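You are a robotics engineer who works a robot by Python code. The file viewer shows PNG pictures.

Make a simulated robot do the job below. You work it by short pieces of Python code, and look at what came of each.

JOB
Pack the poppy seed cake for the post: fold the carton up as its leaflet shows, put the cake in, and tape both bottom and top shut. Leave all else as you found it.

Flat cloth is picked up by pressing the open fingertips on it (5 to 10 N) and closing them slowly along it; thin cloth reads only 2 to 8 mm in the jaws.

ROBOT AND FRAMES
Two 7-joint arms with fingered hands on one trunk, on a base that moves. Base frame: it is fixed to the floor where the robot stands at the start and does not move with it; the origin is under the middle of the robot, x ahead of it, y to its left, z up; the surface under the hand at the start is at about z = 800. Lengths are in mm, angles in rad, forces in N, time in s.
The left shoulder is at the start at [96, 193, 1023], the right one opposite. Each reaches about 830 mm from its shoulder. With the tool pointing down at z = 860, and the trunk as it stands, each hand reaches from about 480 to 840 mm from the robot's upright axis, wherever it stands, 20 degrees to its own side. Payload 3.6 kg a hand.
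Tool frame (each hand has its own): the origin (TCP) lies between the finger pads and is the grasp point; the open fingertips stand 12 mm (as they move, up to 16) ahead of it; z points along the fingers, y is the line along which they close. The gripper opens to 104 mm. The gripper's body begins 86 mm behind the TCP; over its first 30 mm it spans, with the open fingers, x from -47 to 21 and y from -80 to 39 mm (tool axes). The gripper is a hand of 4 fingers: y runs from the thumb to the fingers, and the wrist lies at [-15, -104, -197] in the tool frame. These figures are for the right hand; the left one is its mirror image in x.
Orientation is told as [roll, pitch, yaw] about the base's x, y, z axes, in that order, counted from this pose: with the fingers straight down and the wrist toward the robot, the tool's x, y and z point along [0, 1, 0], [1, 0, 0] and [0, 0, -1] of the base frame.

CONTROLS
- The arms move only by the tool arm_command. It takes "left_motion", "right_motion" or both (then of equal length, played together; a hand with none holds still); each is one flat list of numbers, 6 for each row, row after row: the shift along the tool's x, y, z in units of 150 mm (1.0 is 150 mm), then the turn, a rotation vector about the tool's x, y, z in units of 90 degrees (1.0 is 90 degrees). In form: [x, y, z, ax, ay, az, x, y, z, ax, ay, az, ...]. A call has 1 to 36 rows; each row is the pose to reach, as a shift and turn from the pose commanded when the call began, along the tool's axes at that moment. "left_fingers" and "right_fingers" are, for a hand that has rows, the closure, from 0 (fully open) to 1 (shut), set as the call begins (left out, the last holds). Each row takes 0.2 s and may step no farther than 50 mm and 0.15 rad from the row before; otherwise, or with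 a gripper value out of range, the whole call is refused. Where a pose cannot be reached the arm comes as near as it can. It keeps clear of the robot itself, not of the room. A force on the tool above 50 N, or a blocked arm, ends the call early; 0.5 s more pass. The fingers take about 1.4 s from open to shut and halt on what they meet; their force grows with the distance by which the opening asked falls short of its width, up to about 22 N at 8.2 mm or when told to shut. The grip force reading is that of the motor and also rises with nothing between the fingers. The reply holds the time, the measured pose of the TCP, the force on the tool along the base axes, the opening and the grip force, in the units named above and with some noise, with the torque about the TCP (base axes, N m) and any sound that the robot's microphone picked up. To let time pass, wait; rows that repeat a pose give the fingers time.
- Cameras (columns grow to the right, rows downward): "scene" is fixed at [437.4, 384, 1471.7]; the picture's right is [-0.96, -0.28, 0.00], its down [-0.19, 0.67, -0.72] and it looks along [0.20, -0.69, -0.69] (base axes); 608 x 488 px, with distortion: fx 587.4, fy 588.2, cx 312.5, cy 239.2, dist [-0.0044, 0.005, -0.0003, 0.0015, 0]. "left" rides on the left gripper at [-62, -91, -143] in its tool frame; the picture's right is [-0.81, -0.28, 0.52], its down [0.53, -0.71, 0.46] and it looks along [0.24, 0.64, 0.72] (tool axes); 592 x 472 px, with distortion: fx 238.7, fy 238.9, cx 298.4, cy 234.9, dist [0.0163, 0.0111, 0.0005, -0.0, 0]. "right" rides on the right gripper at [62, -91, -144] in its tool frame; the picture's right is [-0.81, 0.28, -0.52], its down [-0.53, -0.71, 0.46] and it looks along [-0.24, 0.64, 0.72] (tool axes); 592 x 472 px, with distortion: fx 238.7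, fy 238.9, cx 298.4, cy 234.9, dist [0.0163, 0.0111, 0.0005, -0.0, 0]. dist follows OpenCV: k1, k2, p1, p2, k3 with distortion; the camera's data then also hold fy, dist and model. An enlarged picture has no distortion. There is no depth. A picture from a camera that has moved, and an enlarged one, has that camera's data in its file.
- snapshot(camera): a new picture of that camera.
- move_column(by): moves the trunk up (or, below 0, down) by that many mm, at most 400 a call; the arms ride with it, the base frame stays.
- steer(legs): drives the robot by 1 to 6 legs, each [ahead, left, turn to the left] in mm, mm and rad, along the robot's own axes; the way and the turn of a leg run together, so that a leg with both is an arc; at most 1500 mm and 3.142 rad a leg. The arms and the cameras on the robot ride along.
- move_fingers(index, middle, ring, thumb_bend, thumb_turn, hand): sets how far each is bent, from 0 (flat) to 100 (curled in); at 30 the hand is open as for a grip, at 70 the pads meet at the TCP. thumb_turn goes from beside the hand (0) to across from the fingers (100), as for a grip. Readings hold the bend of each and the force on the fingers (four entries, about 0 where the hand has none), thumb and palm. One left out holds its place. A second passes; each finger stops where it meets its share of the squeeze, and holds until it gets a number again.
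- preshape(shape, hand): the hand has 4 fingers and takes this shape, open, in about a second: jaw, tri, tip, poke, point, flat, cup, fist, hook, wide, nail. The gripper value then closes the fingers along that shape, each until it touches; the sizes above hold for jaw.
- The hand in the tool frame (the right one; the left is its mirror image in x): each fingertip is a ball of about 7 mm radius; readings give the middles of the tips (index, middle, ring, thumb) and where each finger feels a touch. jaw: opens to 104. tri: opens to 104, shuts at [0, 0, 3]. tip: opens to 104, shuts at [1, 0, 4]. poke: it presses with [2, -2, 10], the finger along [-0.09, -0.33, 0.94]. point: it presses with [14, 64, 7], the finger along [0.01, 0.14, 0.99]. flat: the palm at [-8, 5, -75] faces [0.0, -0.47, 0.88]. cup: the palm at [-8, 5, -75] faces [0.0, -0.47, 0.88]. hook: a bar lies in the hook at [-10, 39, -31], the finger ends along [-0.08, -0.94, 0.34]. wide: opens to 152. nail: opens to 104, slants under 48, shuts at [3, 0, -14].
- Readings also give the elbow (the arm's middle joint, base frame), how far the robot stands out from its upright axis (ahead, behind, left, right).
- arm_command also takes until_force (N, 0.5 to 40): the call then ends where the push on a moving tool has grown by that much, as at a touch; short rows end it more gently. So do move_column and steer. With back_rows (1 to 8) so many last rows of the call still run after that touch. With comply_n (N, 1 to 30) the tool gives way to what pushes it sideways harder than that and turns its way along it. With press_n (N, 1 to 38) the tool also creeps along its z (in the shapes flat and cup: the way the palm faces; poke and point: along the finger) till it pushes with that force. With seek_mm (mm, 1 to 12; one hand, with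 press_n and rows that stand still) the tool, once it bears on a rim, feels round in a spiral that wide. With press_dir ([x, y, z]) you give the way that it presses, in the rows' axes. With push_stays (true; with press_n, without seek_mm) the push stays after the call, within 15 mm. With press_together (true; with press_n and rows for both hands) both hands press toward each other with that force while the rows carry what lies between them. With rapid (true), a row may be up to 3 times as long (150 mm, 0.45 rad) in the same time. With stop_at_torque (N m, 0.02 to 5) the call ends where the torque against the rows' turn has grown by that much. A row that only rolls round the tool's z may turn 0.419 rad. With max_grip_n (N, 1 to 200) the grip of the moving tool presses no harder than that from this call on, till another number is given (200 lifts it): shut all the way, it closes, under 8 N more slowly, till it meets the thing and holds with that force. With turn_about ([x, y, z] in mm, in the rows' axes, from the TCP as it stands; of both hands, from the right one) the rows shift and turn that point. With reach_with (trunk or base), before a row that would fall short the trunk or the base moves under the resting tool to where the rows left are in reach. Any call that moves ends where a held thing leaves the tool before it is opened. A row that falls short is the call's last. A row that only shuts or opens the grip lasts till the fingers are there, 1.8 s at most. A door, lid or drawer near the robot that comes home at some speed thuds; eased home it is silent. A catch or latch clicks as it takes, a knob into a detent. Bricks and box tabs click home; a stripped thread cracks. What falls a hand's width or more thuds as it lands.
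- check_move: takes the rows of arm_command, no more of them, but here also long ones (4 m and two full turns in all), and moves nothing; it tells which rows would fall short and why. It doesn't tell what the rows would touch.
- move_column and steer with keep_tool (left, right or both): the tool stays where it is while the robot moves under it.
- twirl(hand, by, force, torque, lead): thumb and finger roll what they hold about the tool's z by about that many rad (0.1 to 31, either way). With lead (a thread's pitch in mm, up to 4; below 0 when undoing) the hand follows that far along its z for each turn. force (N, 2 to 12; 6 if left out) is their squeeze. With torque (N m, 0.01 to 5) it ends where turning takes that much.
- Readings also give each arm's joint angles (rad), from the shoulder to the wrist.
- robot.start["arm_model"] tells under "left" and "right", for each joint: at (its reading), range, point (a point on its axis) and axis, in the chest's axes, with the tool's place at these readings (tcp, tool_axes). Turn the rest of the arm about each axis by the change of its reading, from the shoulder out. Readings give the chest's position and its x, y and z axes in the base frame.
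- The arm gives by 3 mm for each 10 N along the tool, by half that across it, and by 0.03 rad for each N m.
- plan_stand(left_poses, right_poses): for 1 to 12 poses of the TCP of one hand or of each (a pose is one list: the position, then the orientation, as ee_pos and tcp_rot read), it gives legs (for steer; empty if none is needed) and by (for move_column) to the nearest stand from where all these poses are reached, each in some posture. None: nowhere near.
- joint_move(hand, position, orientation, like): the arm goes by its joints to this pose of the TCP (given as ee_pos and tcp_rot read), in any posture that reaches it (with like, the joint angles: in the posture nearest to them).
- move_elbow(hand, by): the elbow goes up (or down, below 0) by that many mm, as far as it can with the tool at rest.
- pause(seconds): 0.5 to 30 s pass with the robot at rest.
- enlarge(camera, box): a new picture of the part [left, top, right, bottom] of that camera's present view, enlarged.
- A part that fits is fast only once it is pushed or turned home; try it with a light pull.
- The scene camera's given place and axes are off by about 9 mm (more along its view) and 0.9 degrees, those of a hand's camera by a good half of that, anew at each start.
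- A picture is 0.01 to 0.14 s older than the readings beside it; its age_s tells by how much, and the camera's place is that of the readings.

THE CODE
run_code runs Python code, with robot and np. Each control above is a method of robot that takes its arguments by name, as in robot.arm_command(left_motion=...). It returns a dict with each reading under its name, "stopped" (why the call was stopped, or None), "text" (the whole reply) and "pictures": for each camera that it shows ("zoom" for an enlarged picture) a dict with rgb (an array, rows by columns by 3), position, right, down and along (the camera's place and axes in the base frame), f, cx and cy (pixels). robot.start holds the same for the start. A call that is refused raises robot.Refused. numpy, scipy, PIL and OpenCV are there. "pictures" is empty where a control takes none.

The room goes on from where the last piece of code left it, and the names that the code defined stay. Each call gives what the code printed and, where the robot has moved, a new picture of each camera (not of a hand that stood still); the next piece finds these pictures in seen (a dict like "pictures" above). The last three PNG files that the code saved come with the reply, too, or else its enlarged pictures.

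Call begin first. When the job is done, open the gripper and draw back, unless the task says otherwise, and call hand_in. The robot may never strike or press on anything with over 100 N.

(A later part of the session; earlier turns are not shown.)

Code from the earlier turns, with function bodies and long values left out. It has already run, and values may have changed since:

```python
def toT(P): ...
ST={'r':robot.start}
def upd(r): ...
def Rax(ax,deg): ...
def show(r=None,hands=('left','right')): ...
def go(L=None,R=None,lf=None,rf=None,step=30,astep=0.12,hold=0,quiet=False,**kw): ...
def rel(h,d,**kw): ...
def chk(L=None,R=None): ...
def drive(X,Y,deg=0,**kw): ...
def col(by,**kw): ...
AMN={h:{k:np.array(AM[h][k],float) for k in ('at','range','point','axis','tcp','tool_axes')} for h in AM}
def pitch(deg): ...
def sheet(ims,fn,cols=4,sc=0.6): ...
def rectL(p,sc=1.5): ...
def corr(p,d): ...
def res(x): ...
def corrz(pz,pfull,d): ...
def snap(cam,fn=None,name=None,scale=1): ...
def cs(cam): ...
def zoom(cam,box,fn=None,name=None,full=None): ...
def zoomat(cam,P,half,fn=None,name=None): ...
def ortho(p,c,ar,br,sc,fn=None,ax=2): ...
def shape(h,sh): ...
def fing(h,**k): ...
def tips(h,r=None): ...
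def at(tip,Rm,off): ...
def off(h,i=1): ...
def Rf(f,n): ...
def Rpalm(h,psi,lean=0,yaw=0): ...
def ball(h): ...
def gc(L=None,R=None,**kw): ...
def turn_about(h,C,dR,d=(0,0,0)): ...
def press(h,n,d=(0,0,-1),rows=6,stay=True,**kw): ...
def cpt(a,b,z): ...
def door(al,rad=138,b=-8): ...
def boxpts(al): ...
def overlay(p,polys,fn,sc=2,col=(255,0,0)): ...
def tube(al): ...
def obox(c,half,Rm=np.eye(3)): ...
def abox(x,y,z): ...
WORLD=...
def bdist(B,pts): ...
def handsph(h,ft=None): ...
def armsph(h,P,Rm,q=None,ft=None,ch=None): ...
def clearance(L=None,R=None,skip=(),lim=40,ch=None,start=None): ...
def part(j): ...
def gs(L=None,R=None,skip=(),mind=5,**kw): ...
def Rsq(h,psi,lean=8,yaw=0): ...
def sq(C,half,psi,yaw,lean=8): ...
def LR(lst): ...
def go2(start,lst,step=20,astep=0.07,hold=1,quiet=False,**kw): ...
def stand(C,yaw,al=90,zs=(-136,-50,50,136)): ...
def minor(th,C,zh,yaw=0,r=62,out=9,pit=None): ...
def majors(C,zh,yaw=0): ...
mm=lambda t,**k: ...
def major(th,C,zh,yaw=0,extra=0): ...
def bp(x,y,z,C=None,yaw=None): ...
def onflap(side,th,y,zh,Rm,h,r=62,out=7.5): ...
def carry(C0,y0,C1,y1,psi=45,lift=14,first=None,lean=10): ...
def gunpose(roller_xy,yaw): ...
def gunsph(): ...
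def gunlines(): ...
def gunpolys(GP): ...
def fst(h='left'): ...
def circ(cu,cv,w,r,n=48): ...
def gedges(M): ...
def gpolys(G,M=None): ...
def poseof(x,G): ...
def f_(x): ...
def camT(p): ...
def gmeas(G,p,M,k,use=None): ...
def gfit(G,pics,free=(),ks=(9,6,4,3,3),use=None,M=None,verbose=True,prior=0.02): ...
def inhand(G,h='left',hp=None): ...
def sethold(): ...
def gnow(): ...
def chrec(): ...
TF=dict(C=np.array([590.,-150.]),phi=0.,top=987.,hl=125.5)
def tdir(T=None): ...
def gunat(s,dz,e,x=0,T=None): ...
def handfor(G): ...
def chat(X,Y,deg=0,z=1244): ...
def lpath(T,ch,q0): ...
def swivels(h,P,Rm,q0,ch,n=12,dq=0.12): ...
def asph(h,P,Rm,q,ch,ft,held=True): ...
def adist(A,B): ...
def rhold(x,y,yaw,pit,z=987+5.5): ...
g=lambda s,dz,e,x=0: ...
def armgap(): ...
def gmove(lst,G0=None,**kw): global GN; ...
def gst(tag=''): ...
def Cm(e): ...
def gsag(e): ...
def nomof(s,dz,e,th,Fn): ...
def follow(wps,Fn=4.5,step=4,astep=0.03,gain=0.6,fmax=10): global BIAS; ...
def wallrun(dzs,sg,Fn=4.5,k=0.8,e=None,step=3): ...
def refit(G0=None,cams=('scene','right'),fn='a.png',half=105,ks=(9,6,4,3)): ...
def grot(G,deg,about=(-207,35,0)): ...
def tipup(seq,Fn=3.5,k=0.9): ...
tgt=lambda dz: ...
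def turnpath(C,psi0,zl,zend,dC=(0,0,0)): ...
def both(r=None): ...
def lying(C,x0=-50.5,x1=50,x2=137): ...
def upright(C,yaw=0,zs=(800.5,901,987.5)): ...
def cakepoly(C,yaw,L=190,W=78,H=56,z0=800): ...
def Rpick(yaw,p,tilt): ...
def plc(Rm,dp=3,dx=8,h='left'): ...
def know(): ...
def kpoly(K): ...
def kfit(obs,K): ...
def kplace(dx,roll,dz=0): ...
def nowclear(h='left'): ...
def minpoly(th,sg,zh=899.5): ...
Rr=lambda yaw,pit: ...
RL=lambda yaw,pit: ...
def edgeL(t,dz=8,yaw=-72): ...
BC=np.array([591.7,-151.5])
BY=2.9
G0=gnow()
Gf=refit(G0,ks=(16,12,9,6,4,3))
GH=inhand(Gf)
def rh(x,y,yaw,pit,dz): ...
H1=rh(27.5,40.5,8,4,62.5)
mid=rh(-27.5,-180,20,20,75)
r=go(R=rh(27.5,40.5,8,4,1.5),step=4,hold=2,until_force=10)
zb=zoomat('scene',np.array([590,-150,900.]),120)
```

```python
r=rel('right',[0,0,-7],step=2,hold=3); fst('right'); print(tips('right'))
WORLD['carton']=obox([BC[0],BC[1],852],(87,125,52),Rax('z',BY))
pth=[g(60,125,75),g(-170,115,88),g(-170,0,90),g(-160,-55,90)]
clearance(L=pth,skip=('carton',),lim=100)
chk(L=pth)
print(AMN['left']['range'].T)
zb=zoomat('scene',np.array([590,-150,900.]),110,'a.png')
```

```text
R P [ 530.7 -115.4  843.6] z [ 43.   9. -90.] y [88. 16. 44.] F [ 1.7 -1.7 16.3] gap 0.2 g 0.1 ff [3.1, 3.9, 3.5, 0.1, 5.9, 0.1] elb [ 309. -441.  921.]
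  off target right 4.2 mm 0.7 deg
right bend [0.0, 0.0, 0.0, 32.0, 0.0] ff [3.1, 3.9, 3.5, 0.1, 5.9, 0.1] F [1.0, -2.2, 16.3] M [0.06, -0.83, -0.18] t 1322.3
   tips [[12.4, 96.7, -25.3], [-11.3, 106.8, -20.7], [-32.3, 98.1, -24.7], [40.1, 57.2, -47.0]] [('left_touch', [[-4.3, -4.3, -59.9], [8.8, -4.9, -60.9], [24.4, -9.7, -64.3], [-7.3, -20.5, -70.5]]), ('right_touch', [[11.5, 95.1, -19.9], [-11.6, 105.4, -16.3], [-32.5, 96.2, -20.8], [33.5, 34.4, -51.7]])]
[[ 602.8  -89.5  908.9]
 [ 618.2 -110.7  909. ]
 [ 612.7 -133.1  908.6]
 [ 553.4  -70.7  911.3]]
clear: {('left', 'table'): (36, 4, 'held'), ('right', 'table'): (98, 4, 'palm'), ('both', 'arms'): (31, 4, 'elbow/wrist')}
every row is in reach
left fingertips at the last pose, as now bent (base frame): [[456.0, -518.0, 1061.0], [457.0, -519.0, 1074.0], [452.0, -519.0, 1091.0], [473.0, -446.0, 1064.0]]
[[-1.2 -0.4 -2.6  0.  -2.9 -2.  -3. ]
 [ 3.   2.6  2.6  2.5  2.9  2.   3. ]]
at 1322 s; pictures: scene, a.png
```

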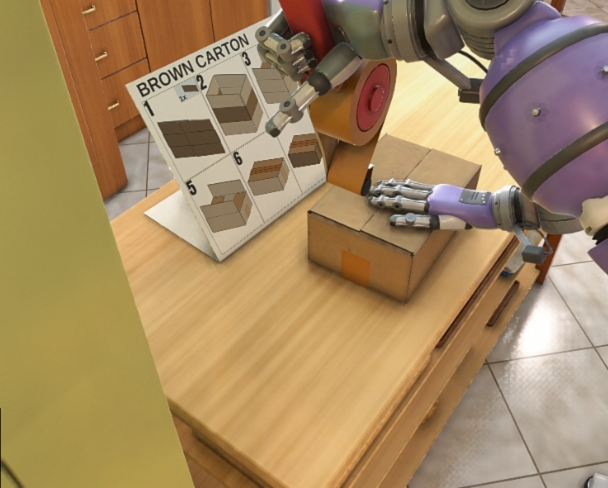

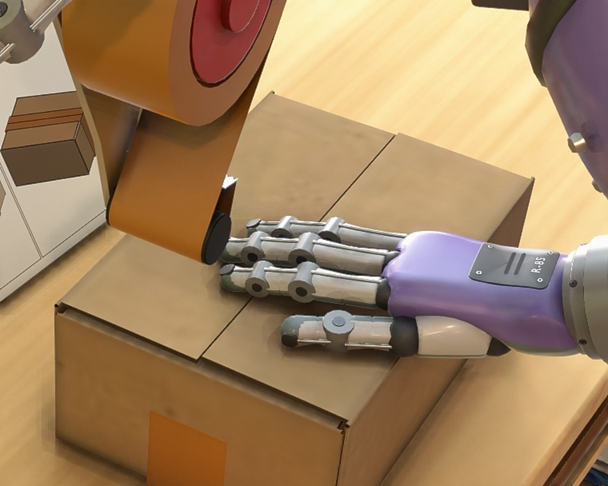

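```python
r=upd(robot.move_elbow(hand='left',by=50)); print(r['left_joint angles'],toT(r['left_elbow']),r['stopped'],armgap())
r=gc(L=[g(60,125,75),g(-170,115,88),g(-170,55,90)],step=25,astep=0.08,hold=1); print(r['left_joint angles'],armgap())
r=upd(robot.move_elbow(hand='left',by=60)); print(r['left_joint angles'],toT(r['left_elbow']),r['stopped'],armgap())
r=gc(L=[g(-168,0,90)],step=12,hold=1); print(armgap())
r=upd(robot.move_elbow(hand='left',by=35)); print(r['left_joint angles'],toT(r['left_elbow']),r['stopped'],armgap())
if armgap()[0]>45:
    r=gc(L=[g(-163,-50,90)],step=10,hold=2); print(armgap())
print(r['left_joint angles'],gnow()[0]); show(r,('right',))
```

```text
[2.581, 1.075, -1.754, 1.653, 0.864, -0.923, -0.093] [ 163.5  155.1 1220.8] None (np.float64(126.90237810066674), 'held/thumb')
L P [ 639.8 -292.7 1168. ] z [ 47.  88. -11.] y [ 87. -48. -11.] F [ 0.2  0.5 -4. ] gap 59.9 g 32.5 ff [14.7, 6.6, 12.7, 0.0, 5.4, 25.3] elb [ 349. -147. 1222.]
  off target left 4.0 mm 0.2 deg
[2.356, -0.113, -1.662, 1.314, 0.447, -1.695, 0.047] (np.float64(124.94162748970777), 'elbow/wrist')
[2.569, -0.166, -1.937, 1.314, 0.749, -1.562, 0.244] [ 327.  -164.1 1274.9] None (np.float64(153.98028639137425), 'forearm/forearm')
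L P [ 636.4 -291.  1111.6] z [ 47.  88. -11.] y [ 87. -48. -11.] F [-0.2  0.2 -4. ] gap 59.9 g 31.9 ff [14.5, 6.3, 12.3, 0.1, 5.6, 25.1] elb [ 348. -152. 1223.]
(np.float64(103.04528515534531), 'forearm/forearm')
[2.527, -0.194, -2.054, 1.37, 0.745, -1.559, 0.391] [ 330.6 -172.5 1261.6] None (np.float64(114.46151974759277), 'camera/forearm')
L P [ 636.4 -286.2 1063. ] z [ 47.  88. -10.] y [ 87. -48. -11.] F [-0.1  0.5 -4.4] gap 60.0 g 31.7 ff [14.2, 6.3, 12.1, 0.0, 5.8, 24.8] elb [ 352. -156. 1207.]
(np.float64(71.51213776109384), 'forearm/forearm')
[2.339, -0.152, -1.986, 1.381, 0.541, -1.641, 0.377] [ 600.5 -313.1  855.3]
R P [ 530.  -114.2  843.3] z [ 44.   9. -89.] y [88. 17. 45.] F [ 0.2 -0.8 16.8] gap 0.0 g 0.1 ff [3.1, 9.9, 0.0, 0.0, 3.4, 0.0] elb [ 311. -445.  925.]
at 1335 s; pictures: scene, left
```

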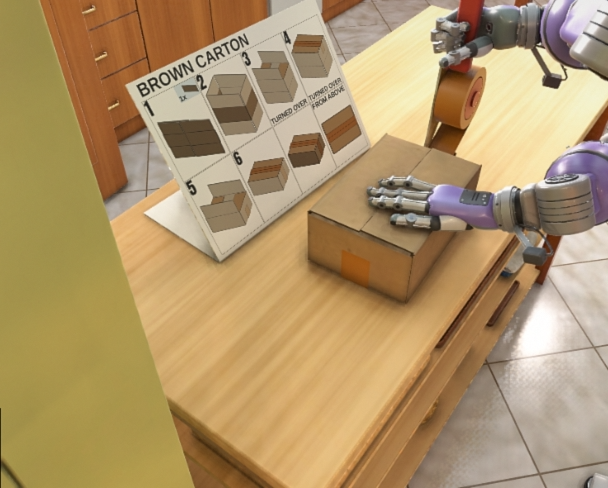

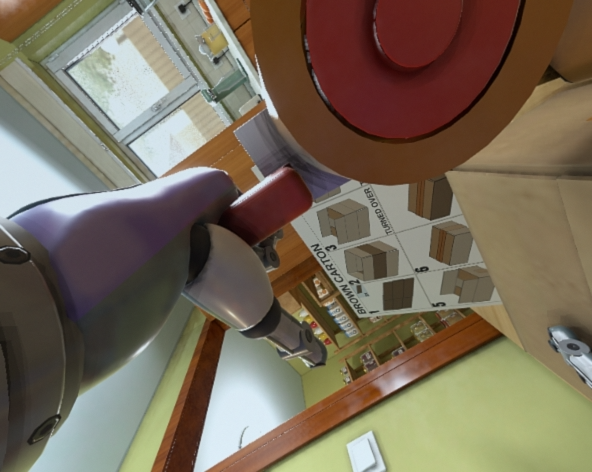

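```python
zl=zoomat('left',np.array([598,-277,903.]),60); zs1=zoomat('scene',np.array([598,-290,930.]),70)
sheet([overlay(p,gpolys(gnow())+upright(BC,BY,zs=(800.5,903.5))+[[bp(0,-125,903.5),bp(0,125,903.5)]],None,sc=1,col=(0,0,255)) for p in (zl,zs1)],'a.png',cols=2,sc=1.4)
r=go(L=g(-150,-51,90),step=6,hold=4,quiet=True); F0L=toT(r['left_mean force']); print(F0L); gst()
GN=(-150,-51,90)
for s_ in (-141,-137,-133):
    r=gmove([(s_,-51,90)],step=2,hold=3)
    F=toT(r['left_mean force'])-F0L
    if np.linalg.norm(F)>5: break
```

```text
[-0.1 -0.1 -4. ]
 s -151.6 dz -52.5 x 0.6 e 89.7 F [0. 0. 0.] M [0.36, -0.14, -0.01] ff [14.2, 6.2, 12.2] | R [-0.6 -0.2 14.7] gap 59  []
[-141, -51, 90] s -142.7 dz -54.1 x 0.7 e 89.6 F [0.1 0.6 0. ] M [0.36, -0.1, 0.0] ff [14.2, 6.2, 12.1] | R [-0.6  0.1 15.7] gap 51  []
[-137, -51, 90] s -140.5 dz -52.8 x 0.7 e 89.5 F [ 0.1 -0.  -0.3] M [0.26, -0.14, -0.02] ff [14.2, 6.1, 12.4] | R [ 0.4 -0.3 16.3] gap 50  []
[-133, -51, 90] s -137.5 dz -52.8 x -0.7 e 89.1 F [ 0.1 -1.6 -0.3] M [0.06, -0.15, 0.1] ff [14.6, 6.1, 13.1] | R [-0.   0.2 16.3] gap 51  []
at 1341 s; pictures: scene, right, left, a.png
```

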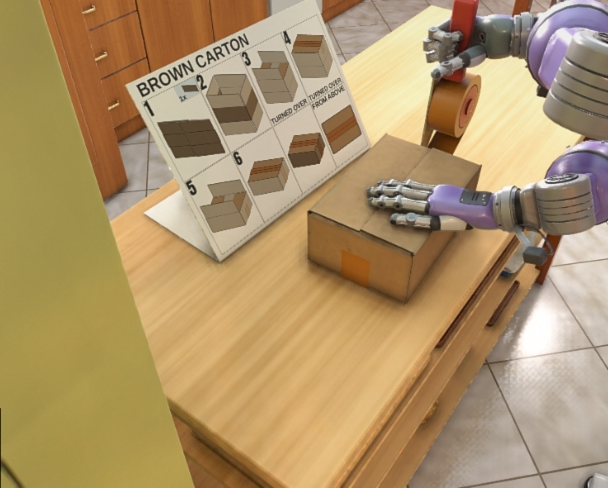

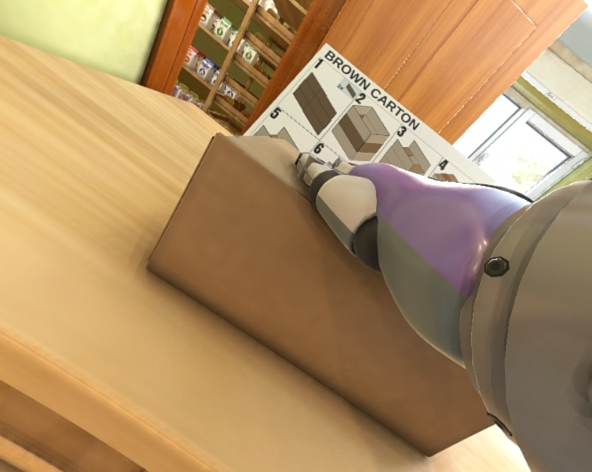

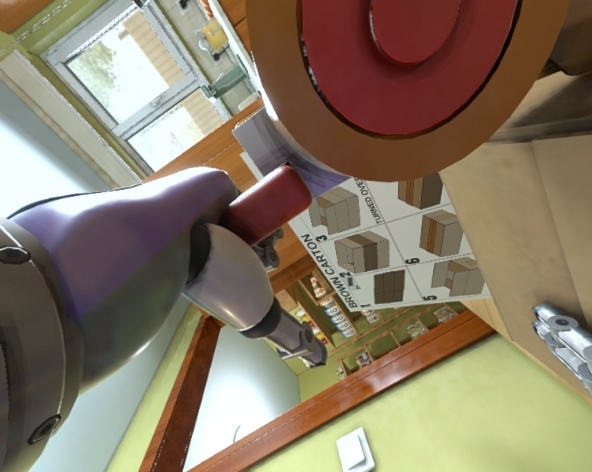

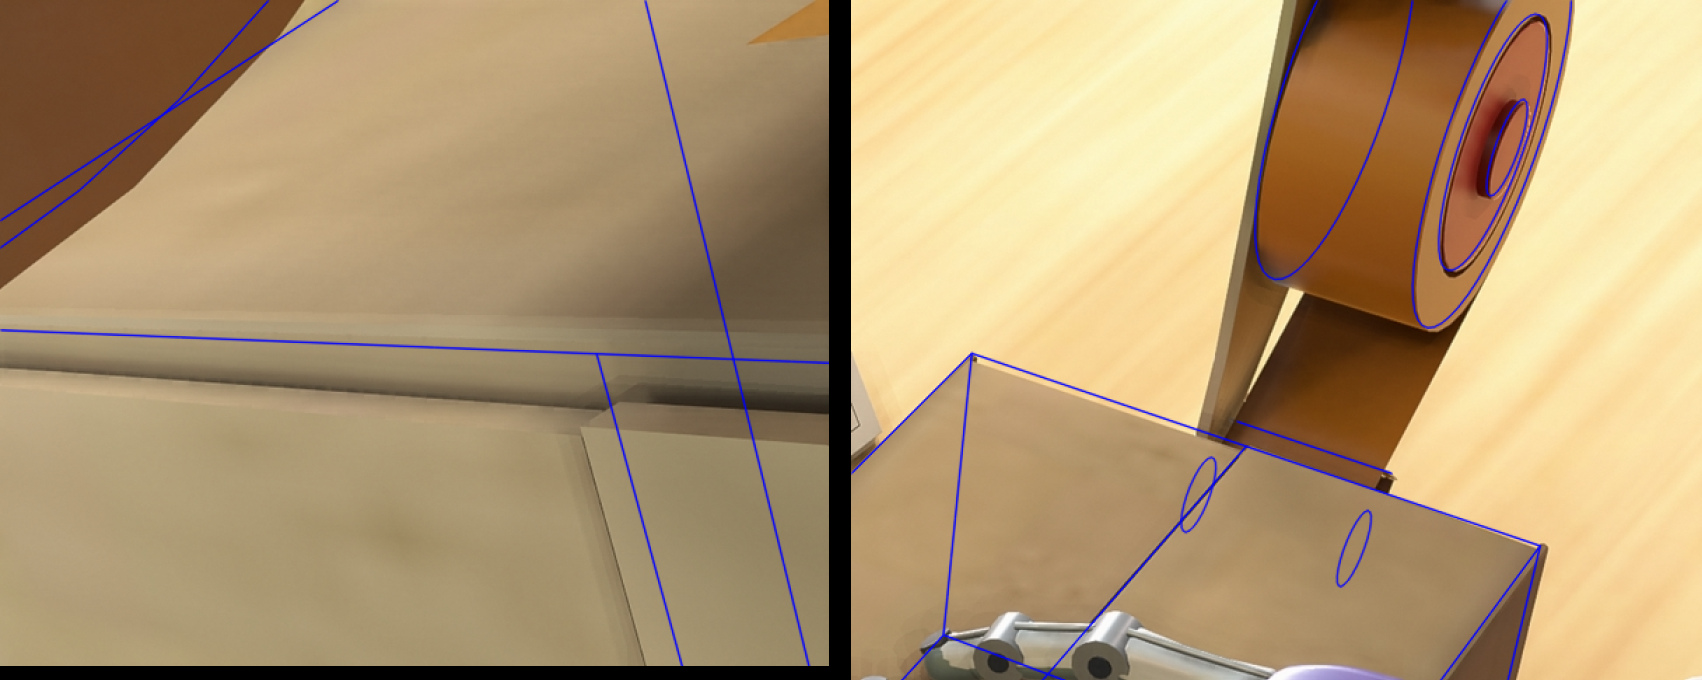

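```python
for s_ in (-128,-124,-121.5,-119.5):
    r=gmove([(s_,-51,90)],step=1.5,hold=3)
    F=toT(r['left_mean force'])-F0L
    if -F[1]>5.0: break
r=wallrun([-48,-42,-32],-1,Fn=5.3,k=0.8,step=2)
z=zoomat('left',np.array([598,-277,860.]),60,'a.png')
```

```text
[-128, -51, 90] s -133.6 dz -52.2 x 0.0 e 88.9 F [ 0.4 -1.5  0.2] M [-0.03, -0.16, 0.15] ff [20.1, 8.7, 11.0] | R [-0.6 -0.4 16.3] gap 50  []
[-124, -51, 90] s -129.6 dz -51.5 x -0.2 e 88.8 F [ 0.9 -2.4  0.1] M [-0.13, -0.21, 0.17] ff [17.8, 5.1, 9.9] | R [ 0.5 -0.2 16.4] gap 51  []
[-121.5, -51.0, 90.0] s -127.5 dz -53.5 x -0.2 e 88.6 F [ 0.2 -3.   0.4] M [-0.24, -0.13, 0.15] ff [17.9, 5.3, 10.8] | R [ 0.7 -0.4 16. ] gap 51  []
[-119.5, -51.0, 90.0] s -126.9 dz -53.1 x 0.6 e 88.5 F [ 0.5 -3.4 -0.1] M [-0.32, -0.23, 0.19] ff [18.0, 5.5, 11.5] | R [-0.6  0.4 15.6] gap 50  []
[-118.0, -48.0, 90.0] s -125.8 dz -50.3 x -0.8 e 88.4 F [ 0.7 -3.2 -0.3] M [-0.38, -0.21, 0.2] ff [18.1, 5.9, 12.0] | R [ 0.   0.4 15.3] gap 52  []
[-116.3, -42.0, 90.0] s -123.9 dz -43.8 x 0.3 e 88.4 F [ 0.3 -3.7 -0.4] M [-0.41, -0.22, 0.18] ff [18.3, 6.1, 12.0] | R [-0.2 -0.  16.1] gap 57  []
[-115.0, -32.0, 90.0] s -122.5 dz -34.1 x -0.8 e 88.3 F [ 0.4 -3.7 -0.7] M [-0.47, -0.17, 0.25] ff [18.2, 6.3, 12.4] | R [-0.6  0.5 16. ] gap 65  ['heard: rip']
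at 1353 s; pictures: scene, right, left, a.png
```

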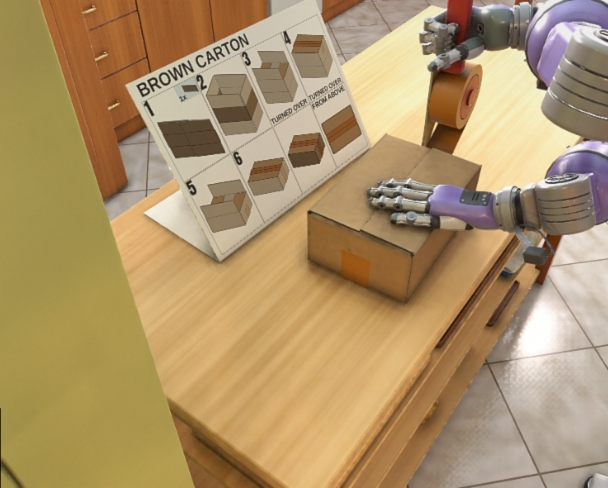

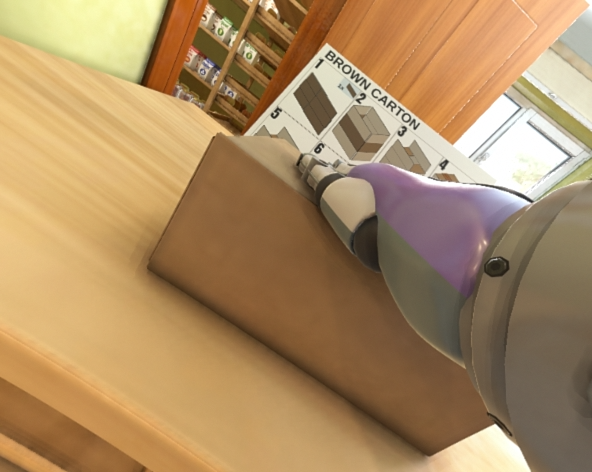

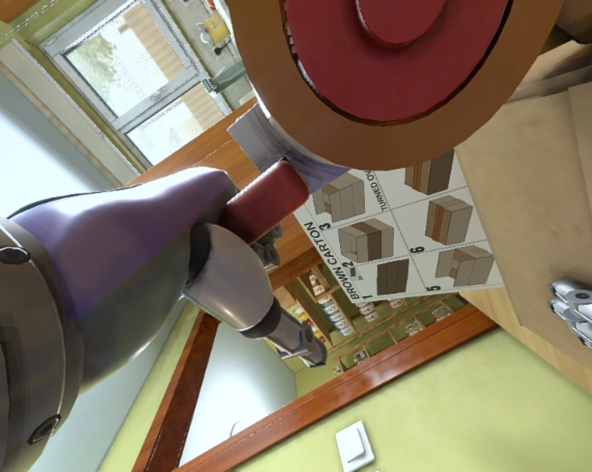

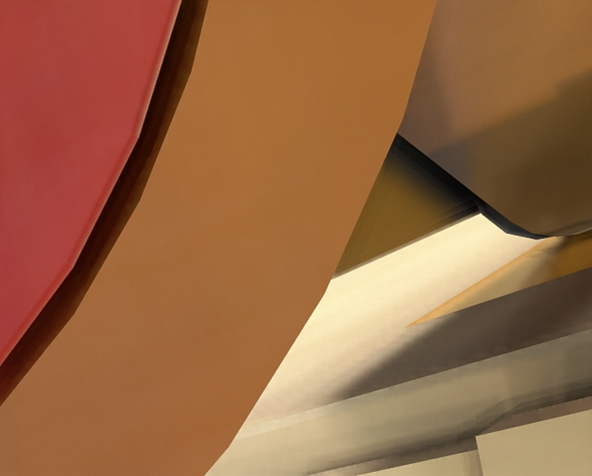

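```python
for k in [(-112.5,-27,90),(-112,-14,90),(-112,-4,90),(-111,3,90),(-109,7,90)]:
    r=gmove([k],step=2.5,hold=2)
    F=toT(r['left_mean force'])-F0L
    if r['stopped'] or np.linalg.norm(F)>9: break
zs1=zoomat('scene',np.array([598,-275,915.]),70,'a.png')
```

```text
[-112.5, -27.0, 90.0] s -121.8 dz -29.5 x -0.3 e 88.0 F [ 0.  -4.  -0.4] M [-0.38, -0.16, 0.14] ff [13.1, 5.6, 9.7] | R [ 0.3  0.4 16.3] gap 68  []
[-112, -14, 90] s -119.4 dz -15.2 x 0.8 e 88.3 F [-0.  -3.7 -0.4] M [-0.41, -0.2, 0.13] ff [19.0, 8.1, 11.8] | R [-0.4 -0.6 16.1] gap 78  []
[-112, -4, 90] s -119.8 dz -5.4 x 0.5 e 88.4 F [ 0.4 -4.  -0.7] M [-0.43, -0.19, 0.14] ff [18.8, 8.3, 11.7] | R [-0.   1.1 15.9] gap 84  []
[-111, 3, 90] s -119.5 dz 1.1 x -0.2 e 88.1 F [ 0.4 -4.   0.4] M [-0.46, -0.15, 0.12] ff [18.8, 8.2, 11.7] | R [ 0.1  0.4 16.4] gap 89  []
[-109, 7, 90] s -117.6 dz 6.6 x 0.8 e 88.0 F [ 0.2 -3.6  1.7] M [-0.54, -0.12, 0.1] ff [18.8, 8.1, 11.1] | R [ 0.6 -0.2 15.6] gap 91  ['heard: rip']
at 1360 s; pictures: scene, right, left, a.png
```

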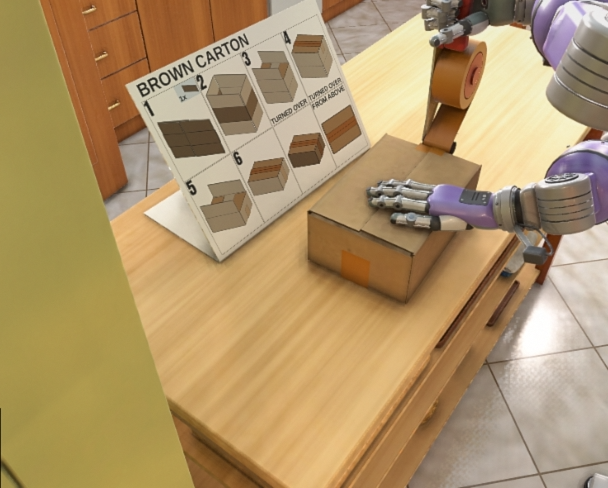

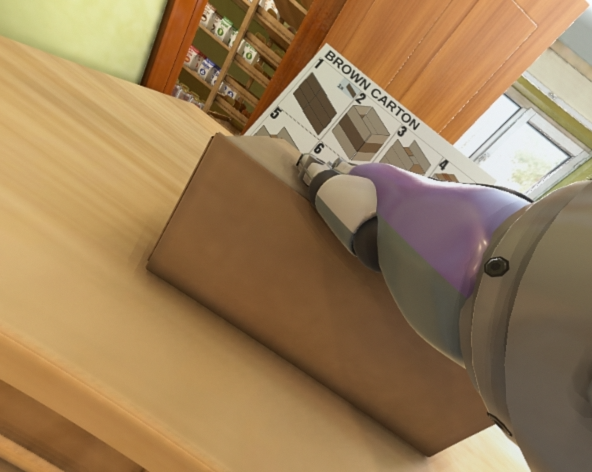

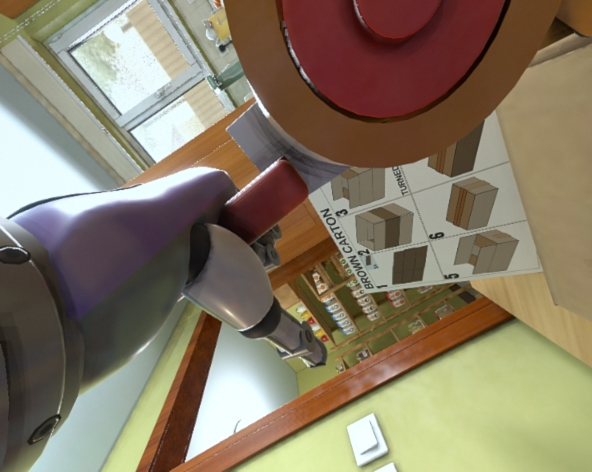

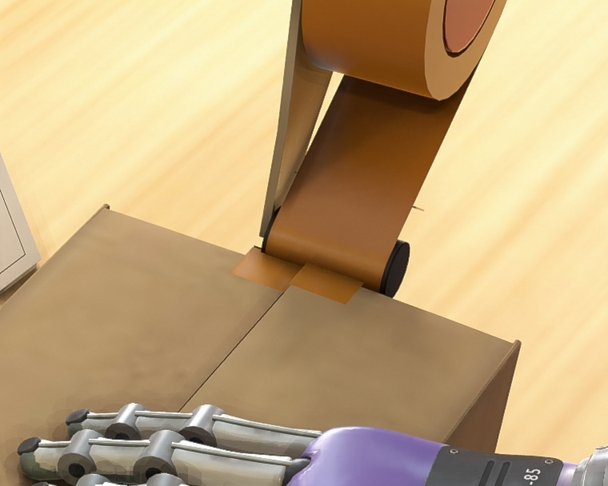

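```python
for k in [(-107,9.5,90),(-103,10.5,88),(-96,10.5,85)]:
    r=gmove([k],step=2.5,astep=0.02,hold=2)
    F=toT(r['left_mean force'])-F0L
    if r['stopped'] or np.linalg.norm(F)>10: break
zs1=zoomat('scene',np.array([597,-255,915.]),70,'a.png')
```

```text
[-107.0, 9.5, 90.0] s -115.6 dz 8.9 x -0.6 e 88.1 F [ 0.5 -3.3  3.1] M [-0.47, -0.12, 0.08] ff [18.9, 8.0, 10.5] | R [ 0.6 -0.1 16. ] gap 93  []
[-103.0, 10.5, 88.0] s -111.5 dz 9.5 x 1.4 e 86.1 F [ 0.6 -4.4  0.7] M [-0.62, -0.16, 0.18] ff [19.2, 9.6, 13.0] | R [ 0.6  0.2 15.6] gap 89  []
[-96.0, 10.5, 85.0] s -106.3 dz 10.5 x -1.3 e 82.8 F [ 0.8 -4.4  2.9] M [-0.71, -0.06, 0.18] ff [18.8, 8.6, 11.4] | R [ 0.4  0.1 15.5] gap 88  []
at 1366 s; pictures: scene, right, left, a.png
```

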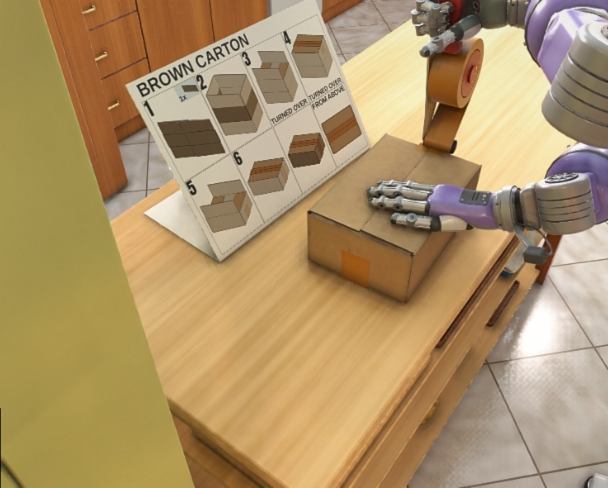

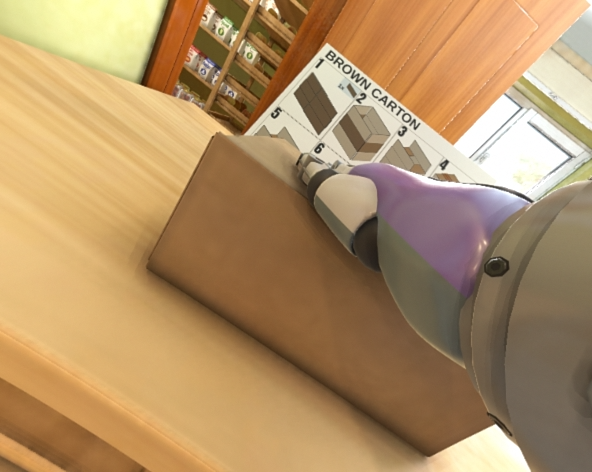

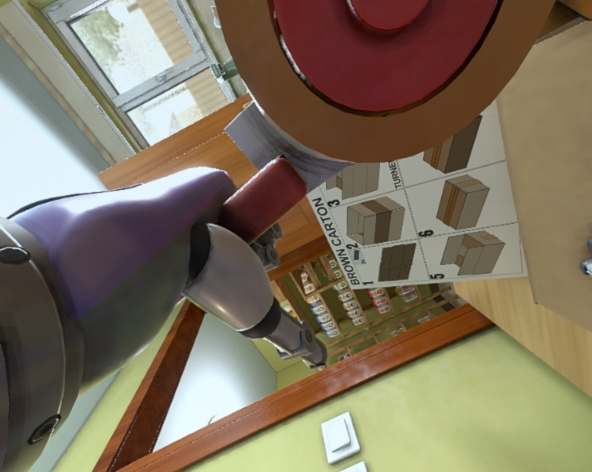

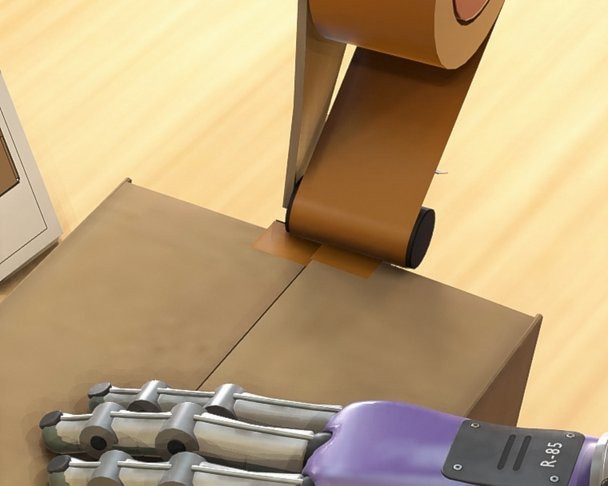

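```python
for k in [(-97,12,85),(-98,13.5,85),(-98,15,85)]:
    r=gmove([k],step=1.5,astep=0.02,hold=3)
    F=toT(r['left_mean force'])-F0L
    if r['stopped'] or np.linalg.norm(F)>10 or abs(F[1])<2.2: break
zs1=zoomat('scene',np.array([597,-255,915.]),70,'a.png')
```

```text
[-97, 12, 85] s -102.6 dz 14.4 x -1.3 e 83.7 F [-0.2 -1.2  6.1] M [-0.24, 0.06, 0.02] ff [18.9, 7.6, 7.4] | R [ 1.   0.2 16.4] gap 91  []
at 1367 s; pictures: scene, right, left, a.png
```

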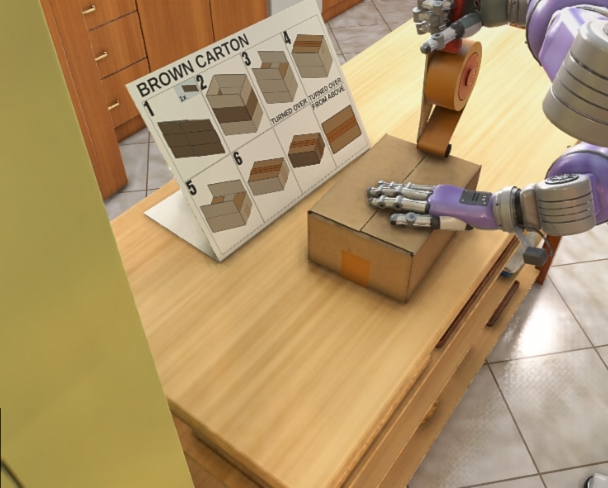

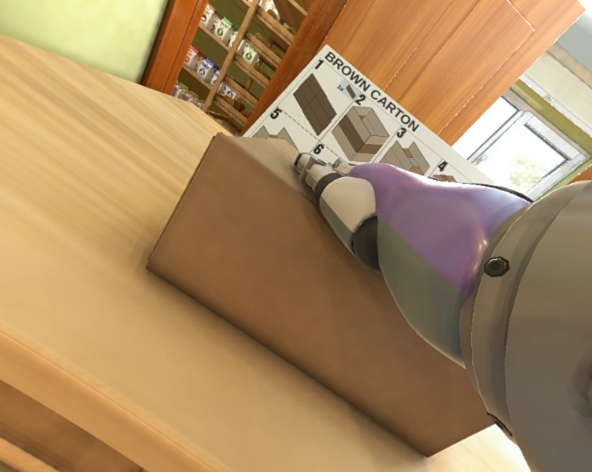

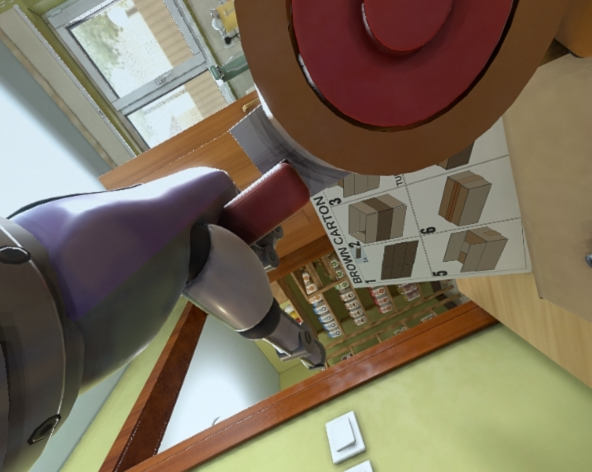

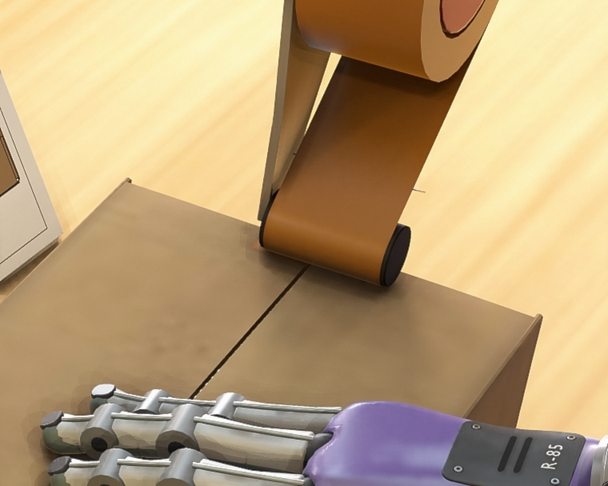

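```python
def toprun(seq,Fn=6,gain=0.6,step=5):
    for s_,e in seq:
        F=toT(ST['r']['left_mean force'])-F0L
        c=0.5*np.sin(np.radians(e))**2+3.0*np.cos(np.radians(e))**2
        dz=GN[1]+np.clip(gain*(F[2]-Fn)*c,-2.5,2.5)-0.10*(GN[2]-e)*0
        r=gmove([(s_,dz,e)],step=step,astep=0.02,hold=2)
        F=toT(r['left_mean force'])-F0L
        if r['stopped'] or np.linalg.norm(F)>12 or F[2]<3.0: print('STOP'); return r
    return r
r=toprun([(-84,83),(-68,80),(-50,78),(-34,76)])
zs1=zoomat('scene',np.array([595,-200,915.]),90,'a.png')
```

```text
[-84.0, 12.0, 83.0] s -89.2 dz 12.4 x -2.3 e 81.4 F [ 0.5 -0.8  8.8] M [-0.35, 0.06, 0.05] ff [19.4, 7.7, 7.6] | R [ 0.3  0.3 14.8] gap 82  ['heard: rip']
[-68.0, 13.0, 80.0] s -71.7 dz 12.6 x -1.0 e 78.9 F [ 0.1 -0.5  6.4] M [-0.26, 0.07, 0.03] ff [19.1, 7.7, 7.7] | R [-0.1 -0.2 15.1] gap 65  ['heard: rip']
[-50.0, 13.1, 78.0] s -53.0 dz 11.8 x -2.0 e 77.0 F [ 0.  -0.3  6. ] M [-0.13, 0.03, 0.0] ff [19.2, 7.8, 7.7] | R [-0.1 -0.4 15.5] gap 46  []
[-34.0, 13.2, 76.0] s -36.8 dz 12.6 x -2.3 e 74.9 F [ 0.1 -0.3  4.6] M [-0.05, 0.04, -0.02] ff [19.0, 7.6, 7.3] | R [ 0.6 -0.3 15.6] gap 30  ['heard: rip']
at 1375 s; pictures: scene, right, left, a.png
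```

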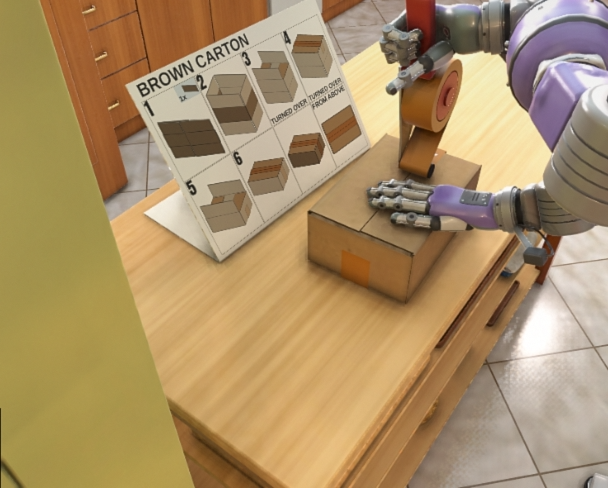

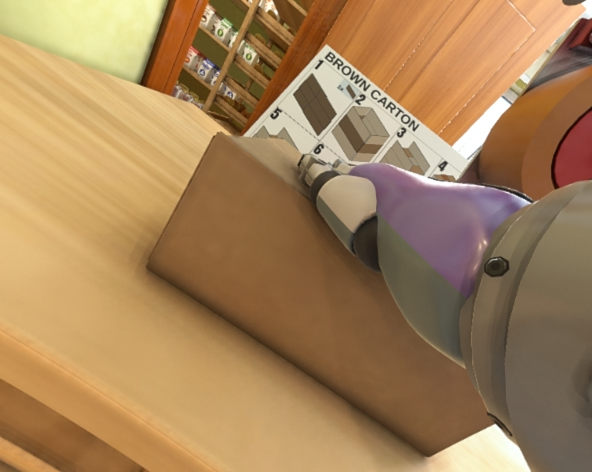

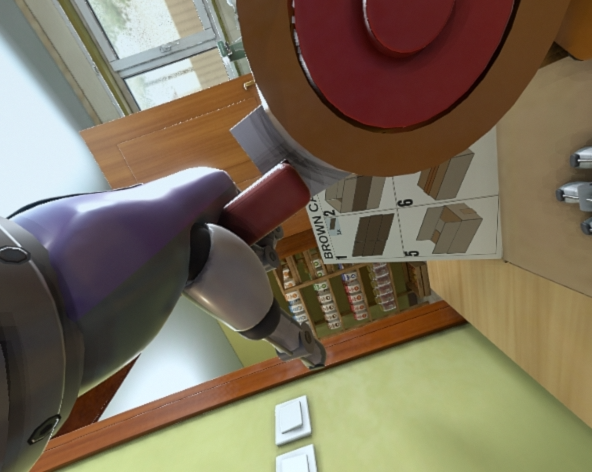

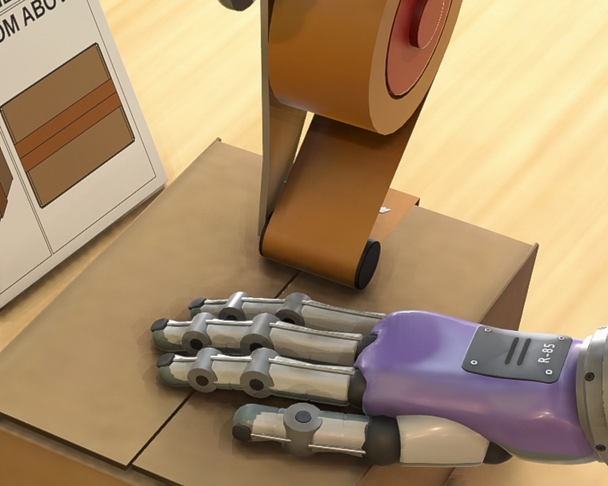

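```python
r=gmove([(-33,11.5,76)],step=1.5,hold=2)
H2=rh(-49.5,15.5,12,6,17)
clearance(R=[rh(25.5,40.5,8,4,16),H2],skip=('carton',),lim=80)
r=rel('right',[0,0,18],step=4,hold=2,quiet=True); gst()
r=gc(R=H2,step=15,hold=1,quiet=True); gst(); print(tips('right'))
r=rel('right',[0,0,-14],step=3,hold=2,quiet=True); gst()
for i in range(3):
    Fr=toT(r['right_mean force'])
    if Fr[2]>11: break
    r=rel('right',[0,0,-min(6,(13-Fr[2])*1.0)],step=2,hold=2,quiet=True); gst()
print(tips('right'))
zs1=zoomat('scene',np.array([590,-150,910.]),120,'a.png')
```

```text
[-33.0, 11.5, 76.0] s -37.5 dz 11.5 x -1.8 e 74.6 F [-0.2  0.2  7.9] M [-0.23, 0.13, -0.05] ff [19.0, 7.7, 7.3] | R [ 1.  -0.1 16. ] gap 31  []
clear: {('both', 'arms'): (21, 2, 'held/finger')}
 s -37.6 dz 12.7 x -1.8 e 74.5 F [-0.4  0.   8.1] M [-0.26, 0.15, -0.05] ff [19.0, 7.8, 7.3] | R [0.3 0.9 1.9] gap 29  []
 s -37.7 dz 12.7 x -1.9 e 74.4 F [-0.9  0.4  9. ] M [-0.28, 0.17, -0.08] ff [18.9, 7.7, 7.3] | R [-0.1 -0.7  0.3] gap 28  []
[[ 525.2 -119.3  915.8]
 [ 541.9 -138.8  917.9]
 [ 538.  -162.2  919.8]
 [ 474.4 -102.8  925.4]]
 s -37.7 dz 12.6 x -2.1 e 74.5 F [-0.3  0.1  8.6] M [-0.3, 0.12, -0.05] ff [19.0, 7.7, 7.3] | R [-1.5 -0.1  3.9] gap 25  []
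 s -37.7 dz 12.7 x -2.3 e 74.5 F [0.  0.5 8.5] M [-0.28, 0.12, -0.04] ff [19.2, 7.7, 7.3] | R [ 0.2  0.4 10.4] gap 27  []
 s -36.8 dz 13.7 x -0.6 e 74.5 F [0.  0.1 8.8] M [-0.31, 0.13, -0.04] ff [19.1, 7.8, 7.4] | R [-0.9 -0.5  9.9] gap 27  []
 s -36.9 dz 13.8 x -0.7 e 74.5 F [-0.2  0.2  8.1] M [-0.26, 0.14, -0.01] ff [19.1, 7.8, 7.3] | R [-0.5 -0.3 13.1] gap 27  []
[[ 526.2 -118.6  910.8]
 [ 543.  -138.9  909.8]
 [ 539.4 -163.5  909. ]
 [ 474.4 -103.4  911.1]]
at 1386 s; pictures: scene, right, a.png
```

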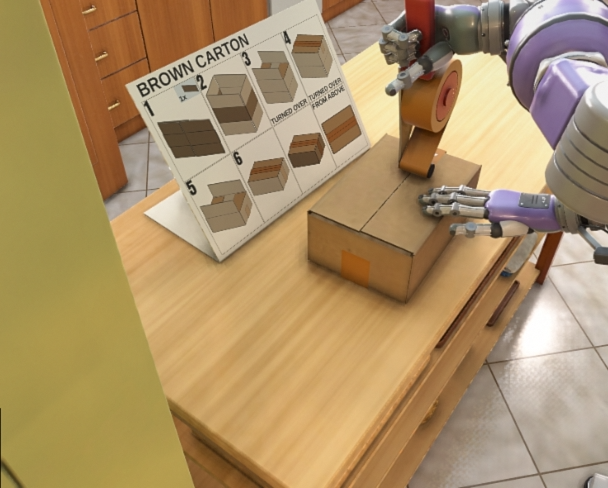

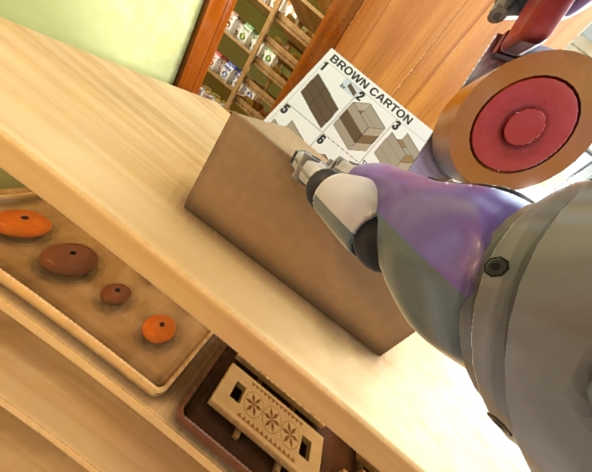

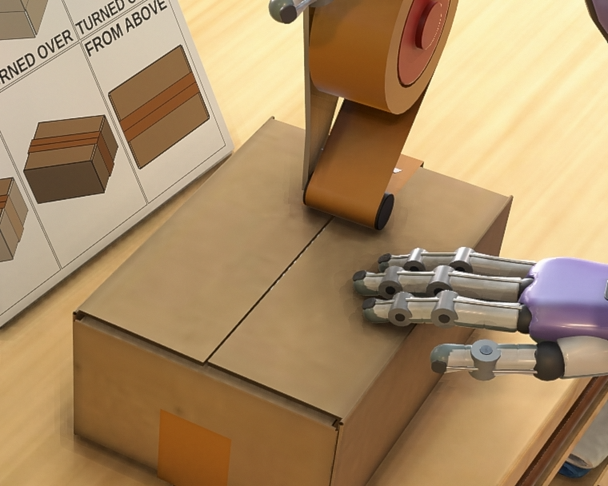

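```python
Gf=refit(grot(gnow(),-4),ks=(12,9,6,4,3))
d_,f_=tdir(); o=Gf[0]-np.r_[TF['C'],TF['top']]
print('fit s,dz,x',o@d_,o[2],o@f_,'e',np.degrees(np.arctan2(-Gf[1][2,0],-Gf[1][:,0]@d_)),'w',np.round(Gf[1][:,2]@np.stack([d_,f_,[0,0,1]],1),3).tolist())
```

```text
n [57, 22, 10] med 0.77 {}
G [ 593.3 -178.1  915.6] dev from GH: rot(uvw) [ 0.1  1.6 -1.7] pos [ -1.1 -10.3  -0.9]
fit s,dz,x -26.680131782698314 12.109082839994016 0.2566398067054455 e 76.18182871640632 w [-0.002, -1.0, -0.021]
at 1386 s; pictures: a.png
```

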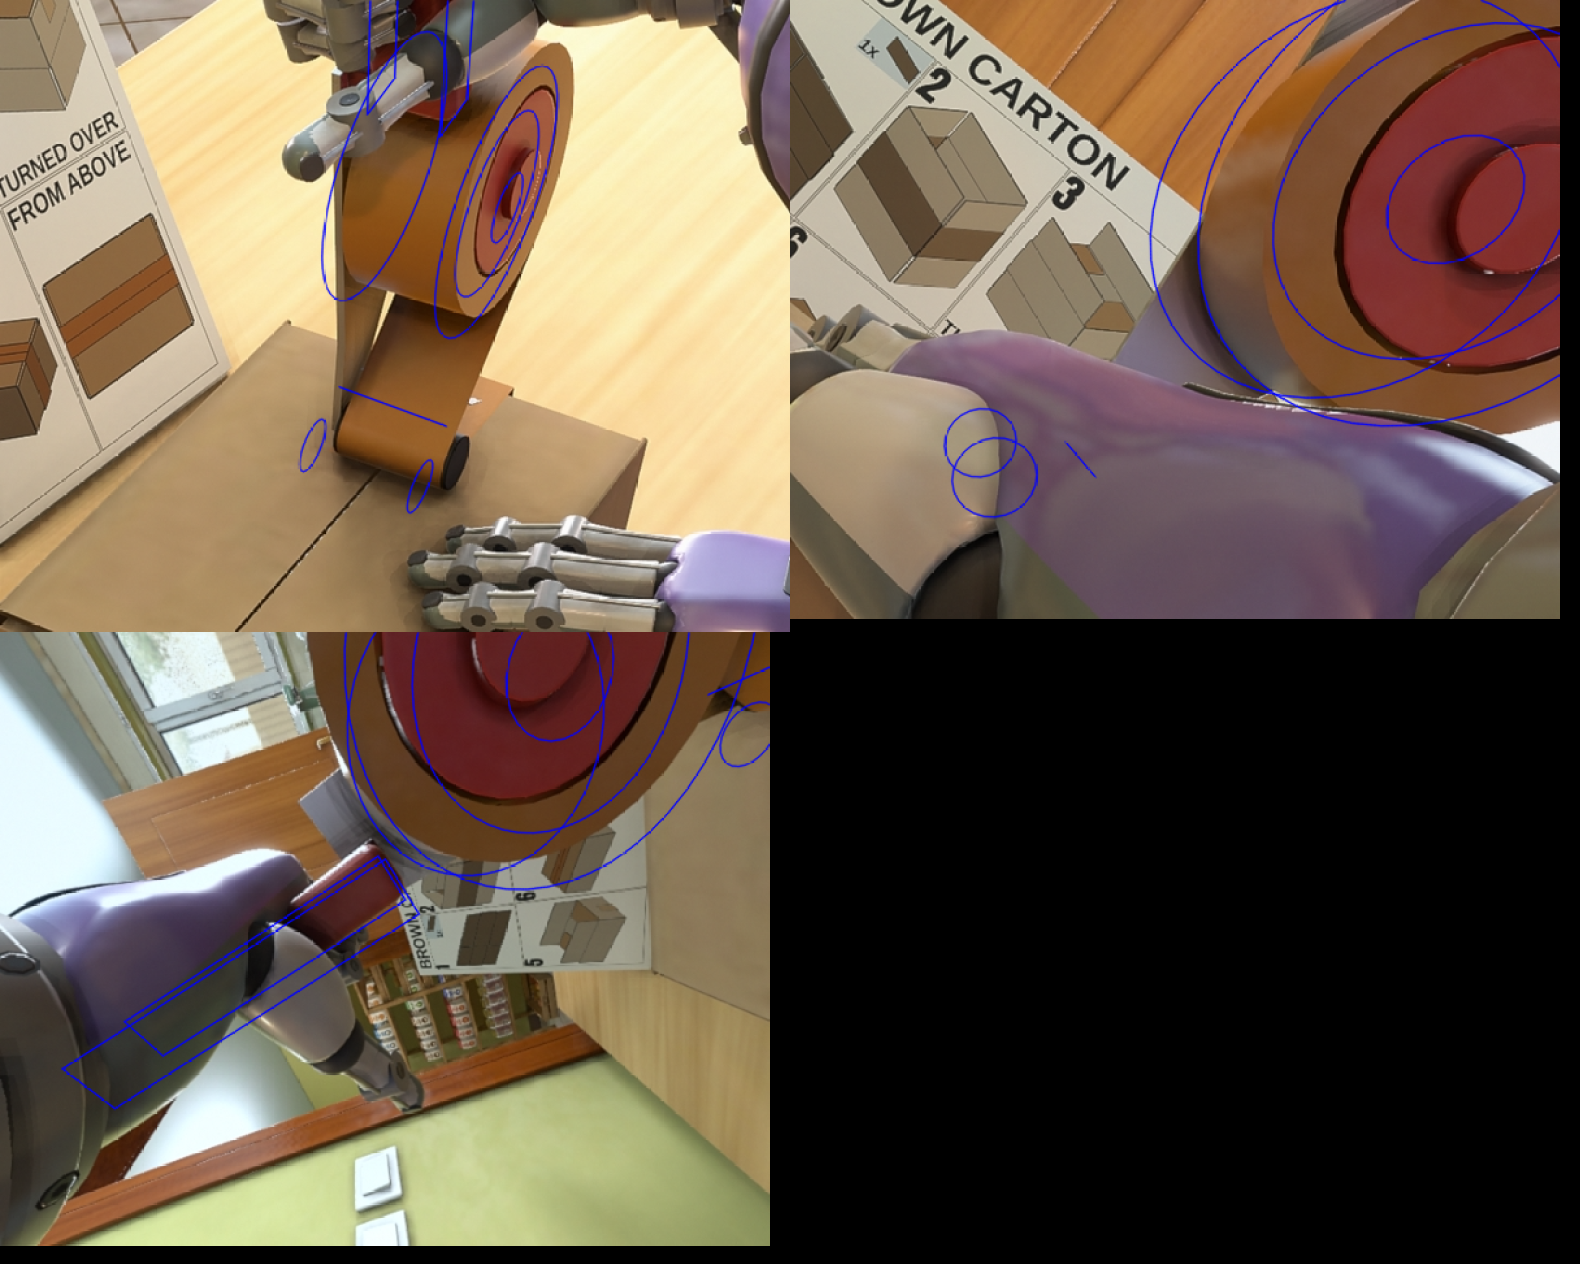

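```python
Gf=refit(grot(gnow(),3),ks=(14,10,7,5,4,3))
o=Gf[0]-np.r_[TF['C'],TF['top']]
print('fit s,dz,x',o@d_,o[2],o@f_,'e',np.degrees(np.arctan2(-Gf[1][2,0],-Gf[1][:,0]@d_)),'w',np.round(Gf[1][:,2]@np.stack([d_,f_,[0,0,1]],1),3).tolist())
```

```text
n [158, 52, 55] med 0.49 {}
G [ 587.5 -195.5  918.6] dev from GH: rot(uvw) [-0.1 -0.8  1.2] pos [0.7 6.9 5.7]
fit s,dz,x -43.751458420458846 15.055169284243561 -6.460761401934084 e 73.21994321401034 w [0.006, -1.0, 0.019]
at 1386 s; pictures: a.png
```

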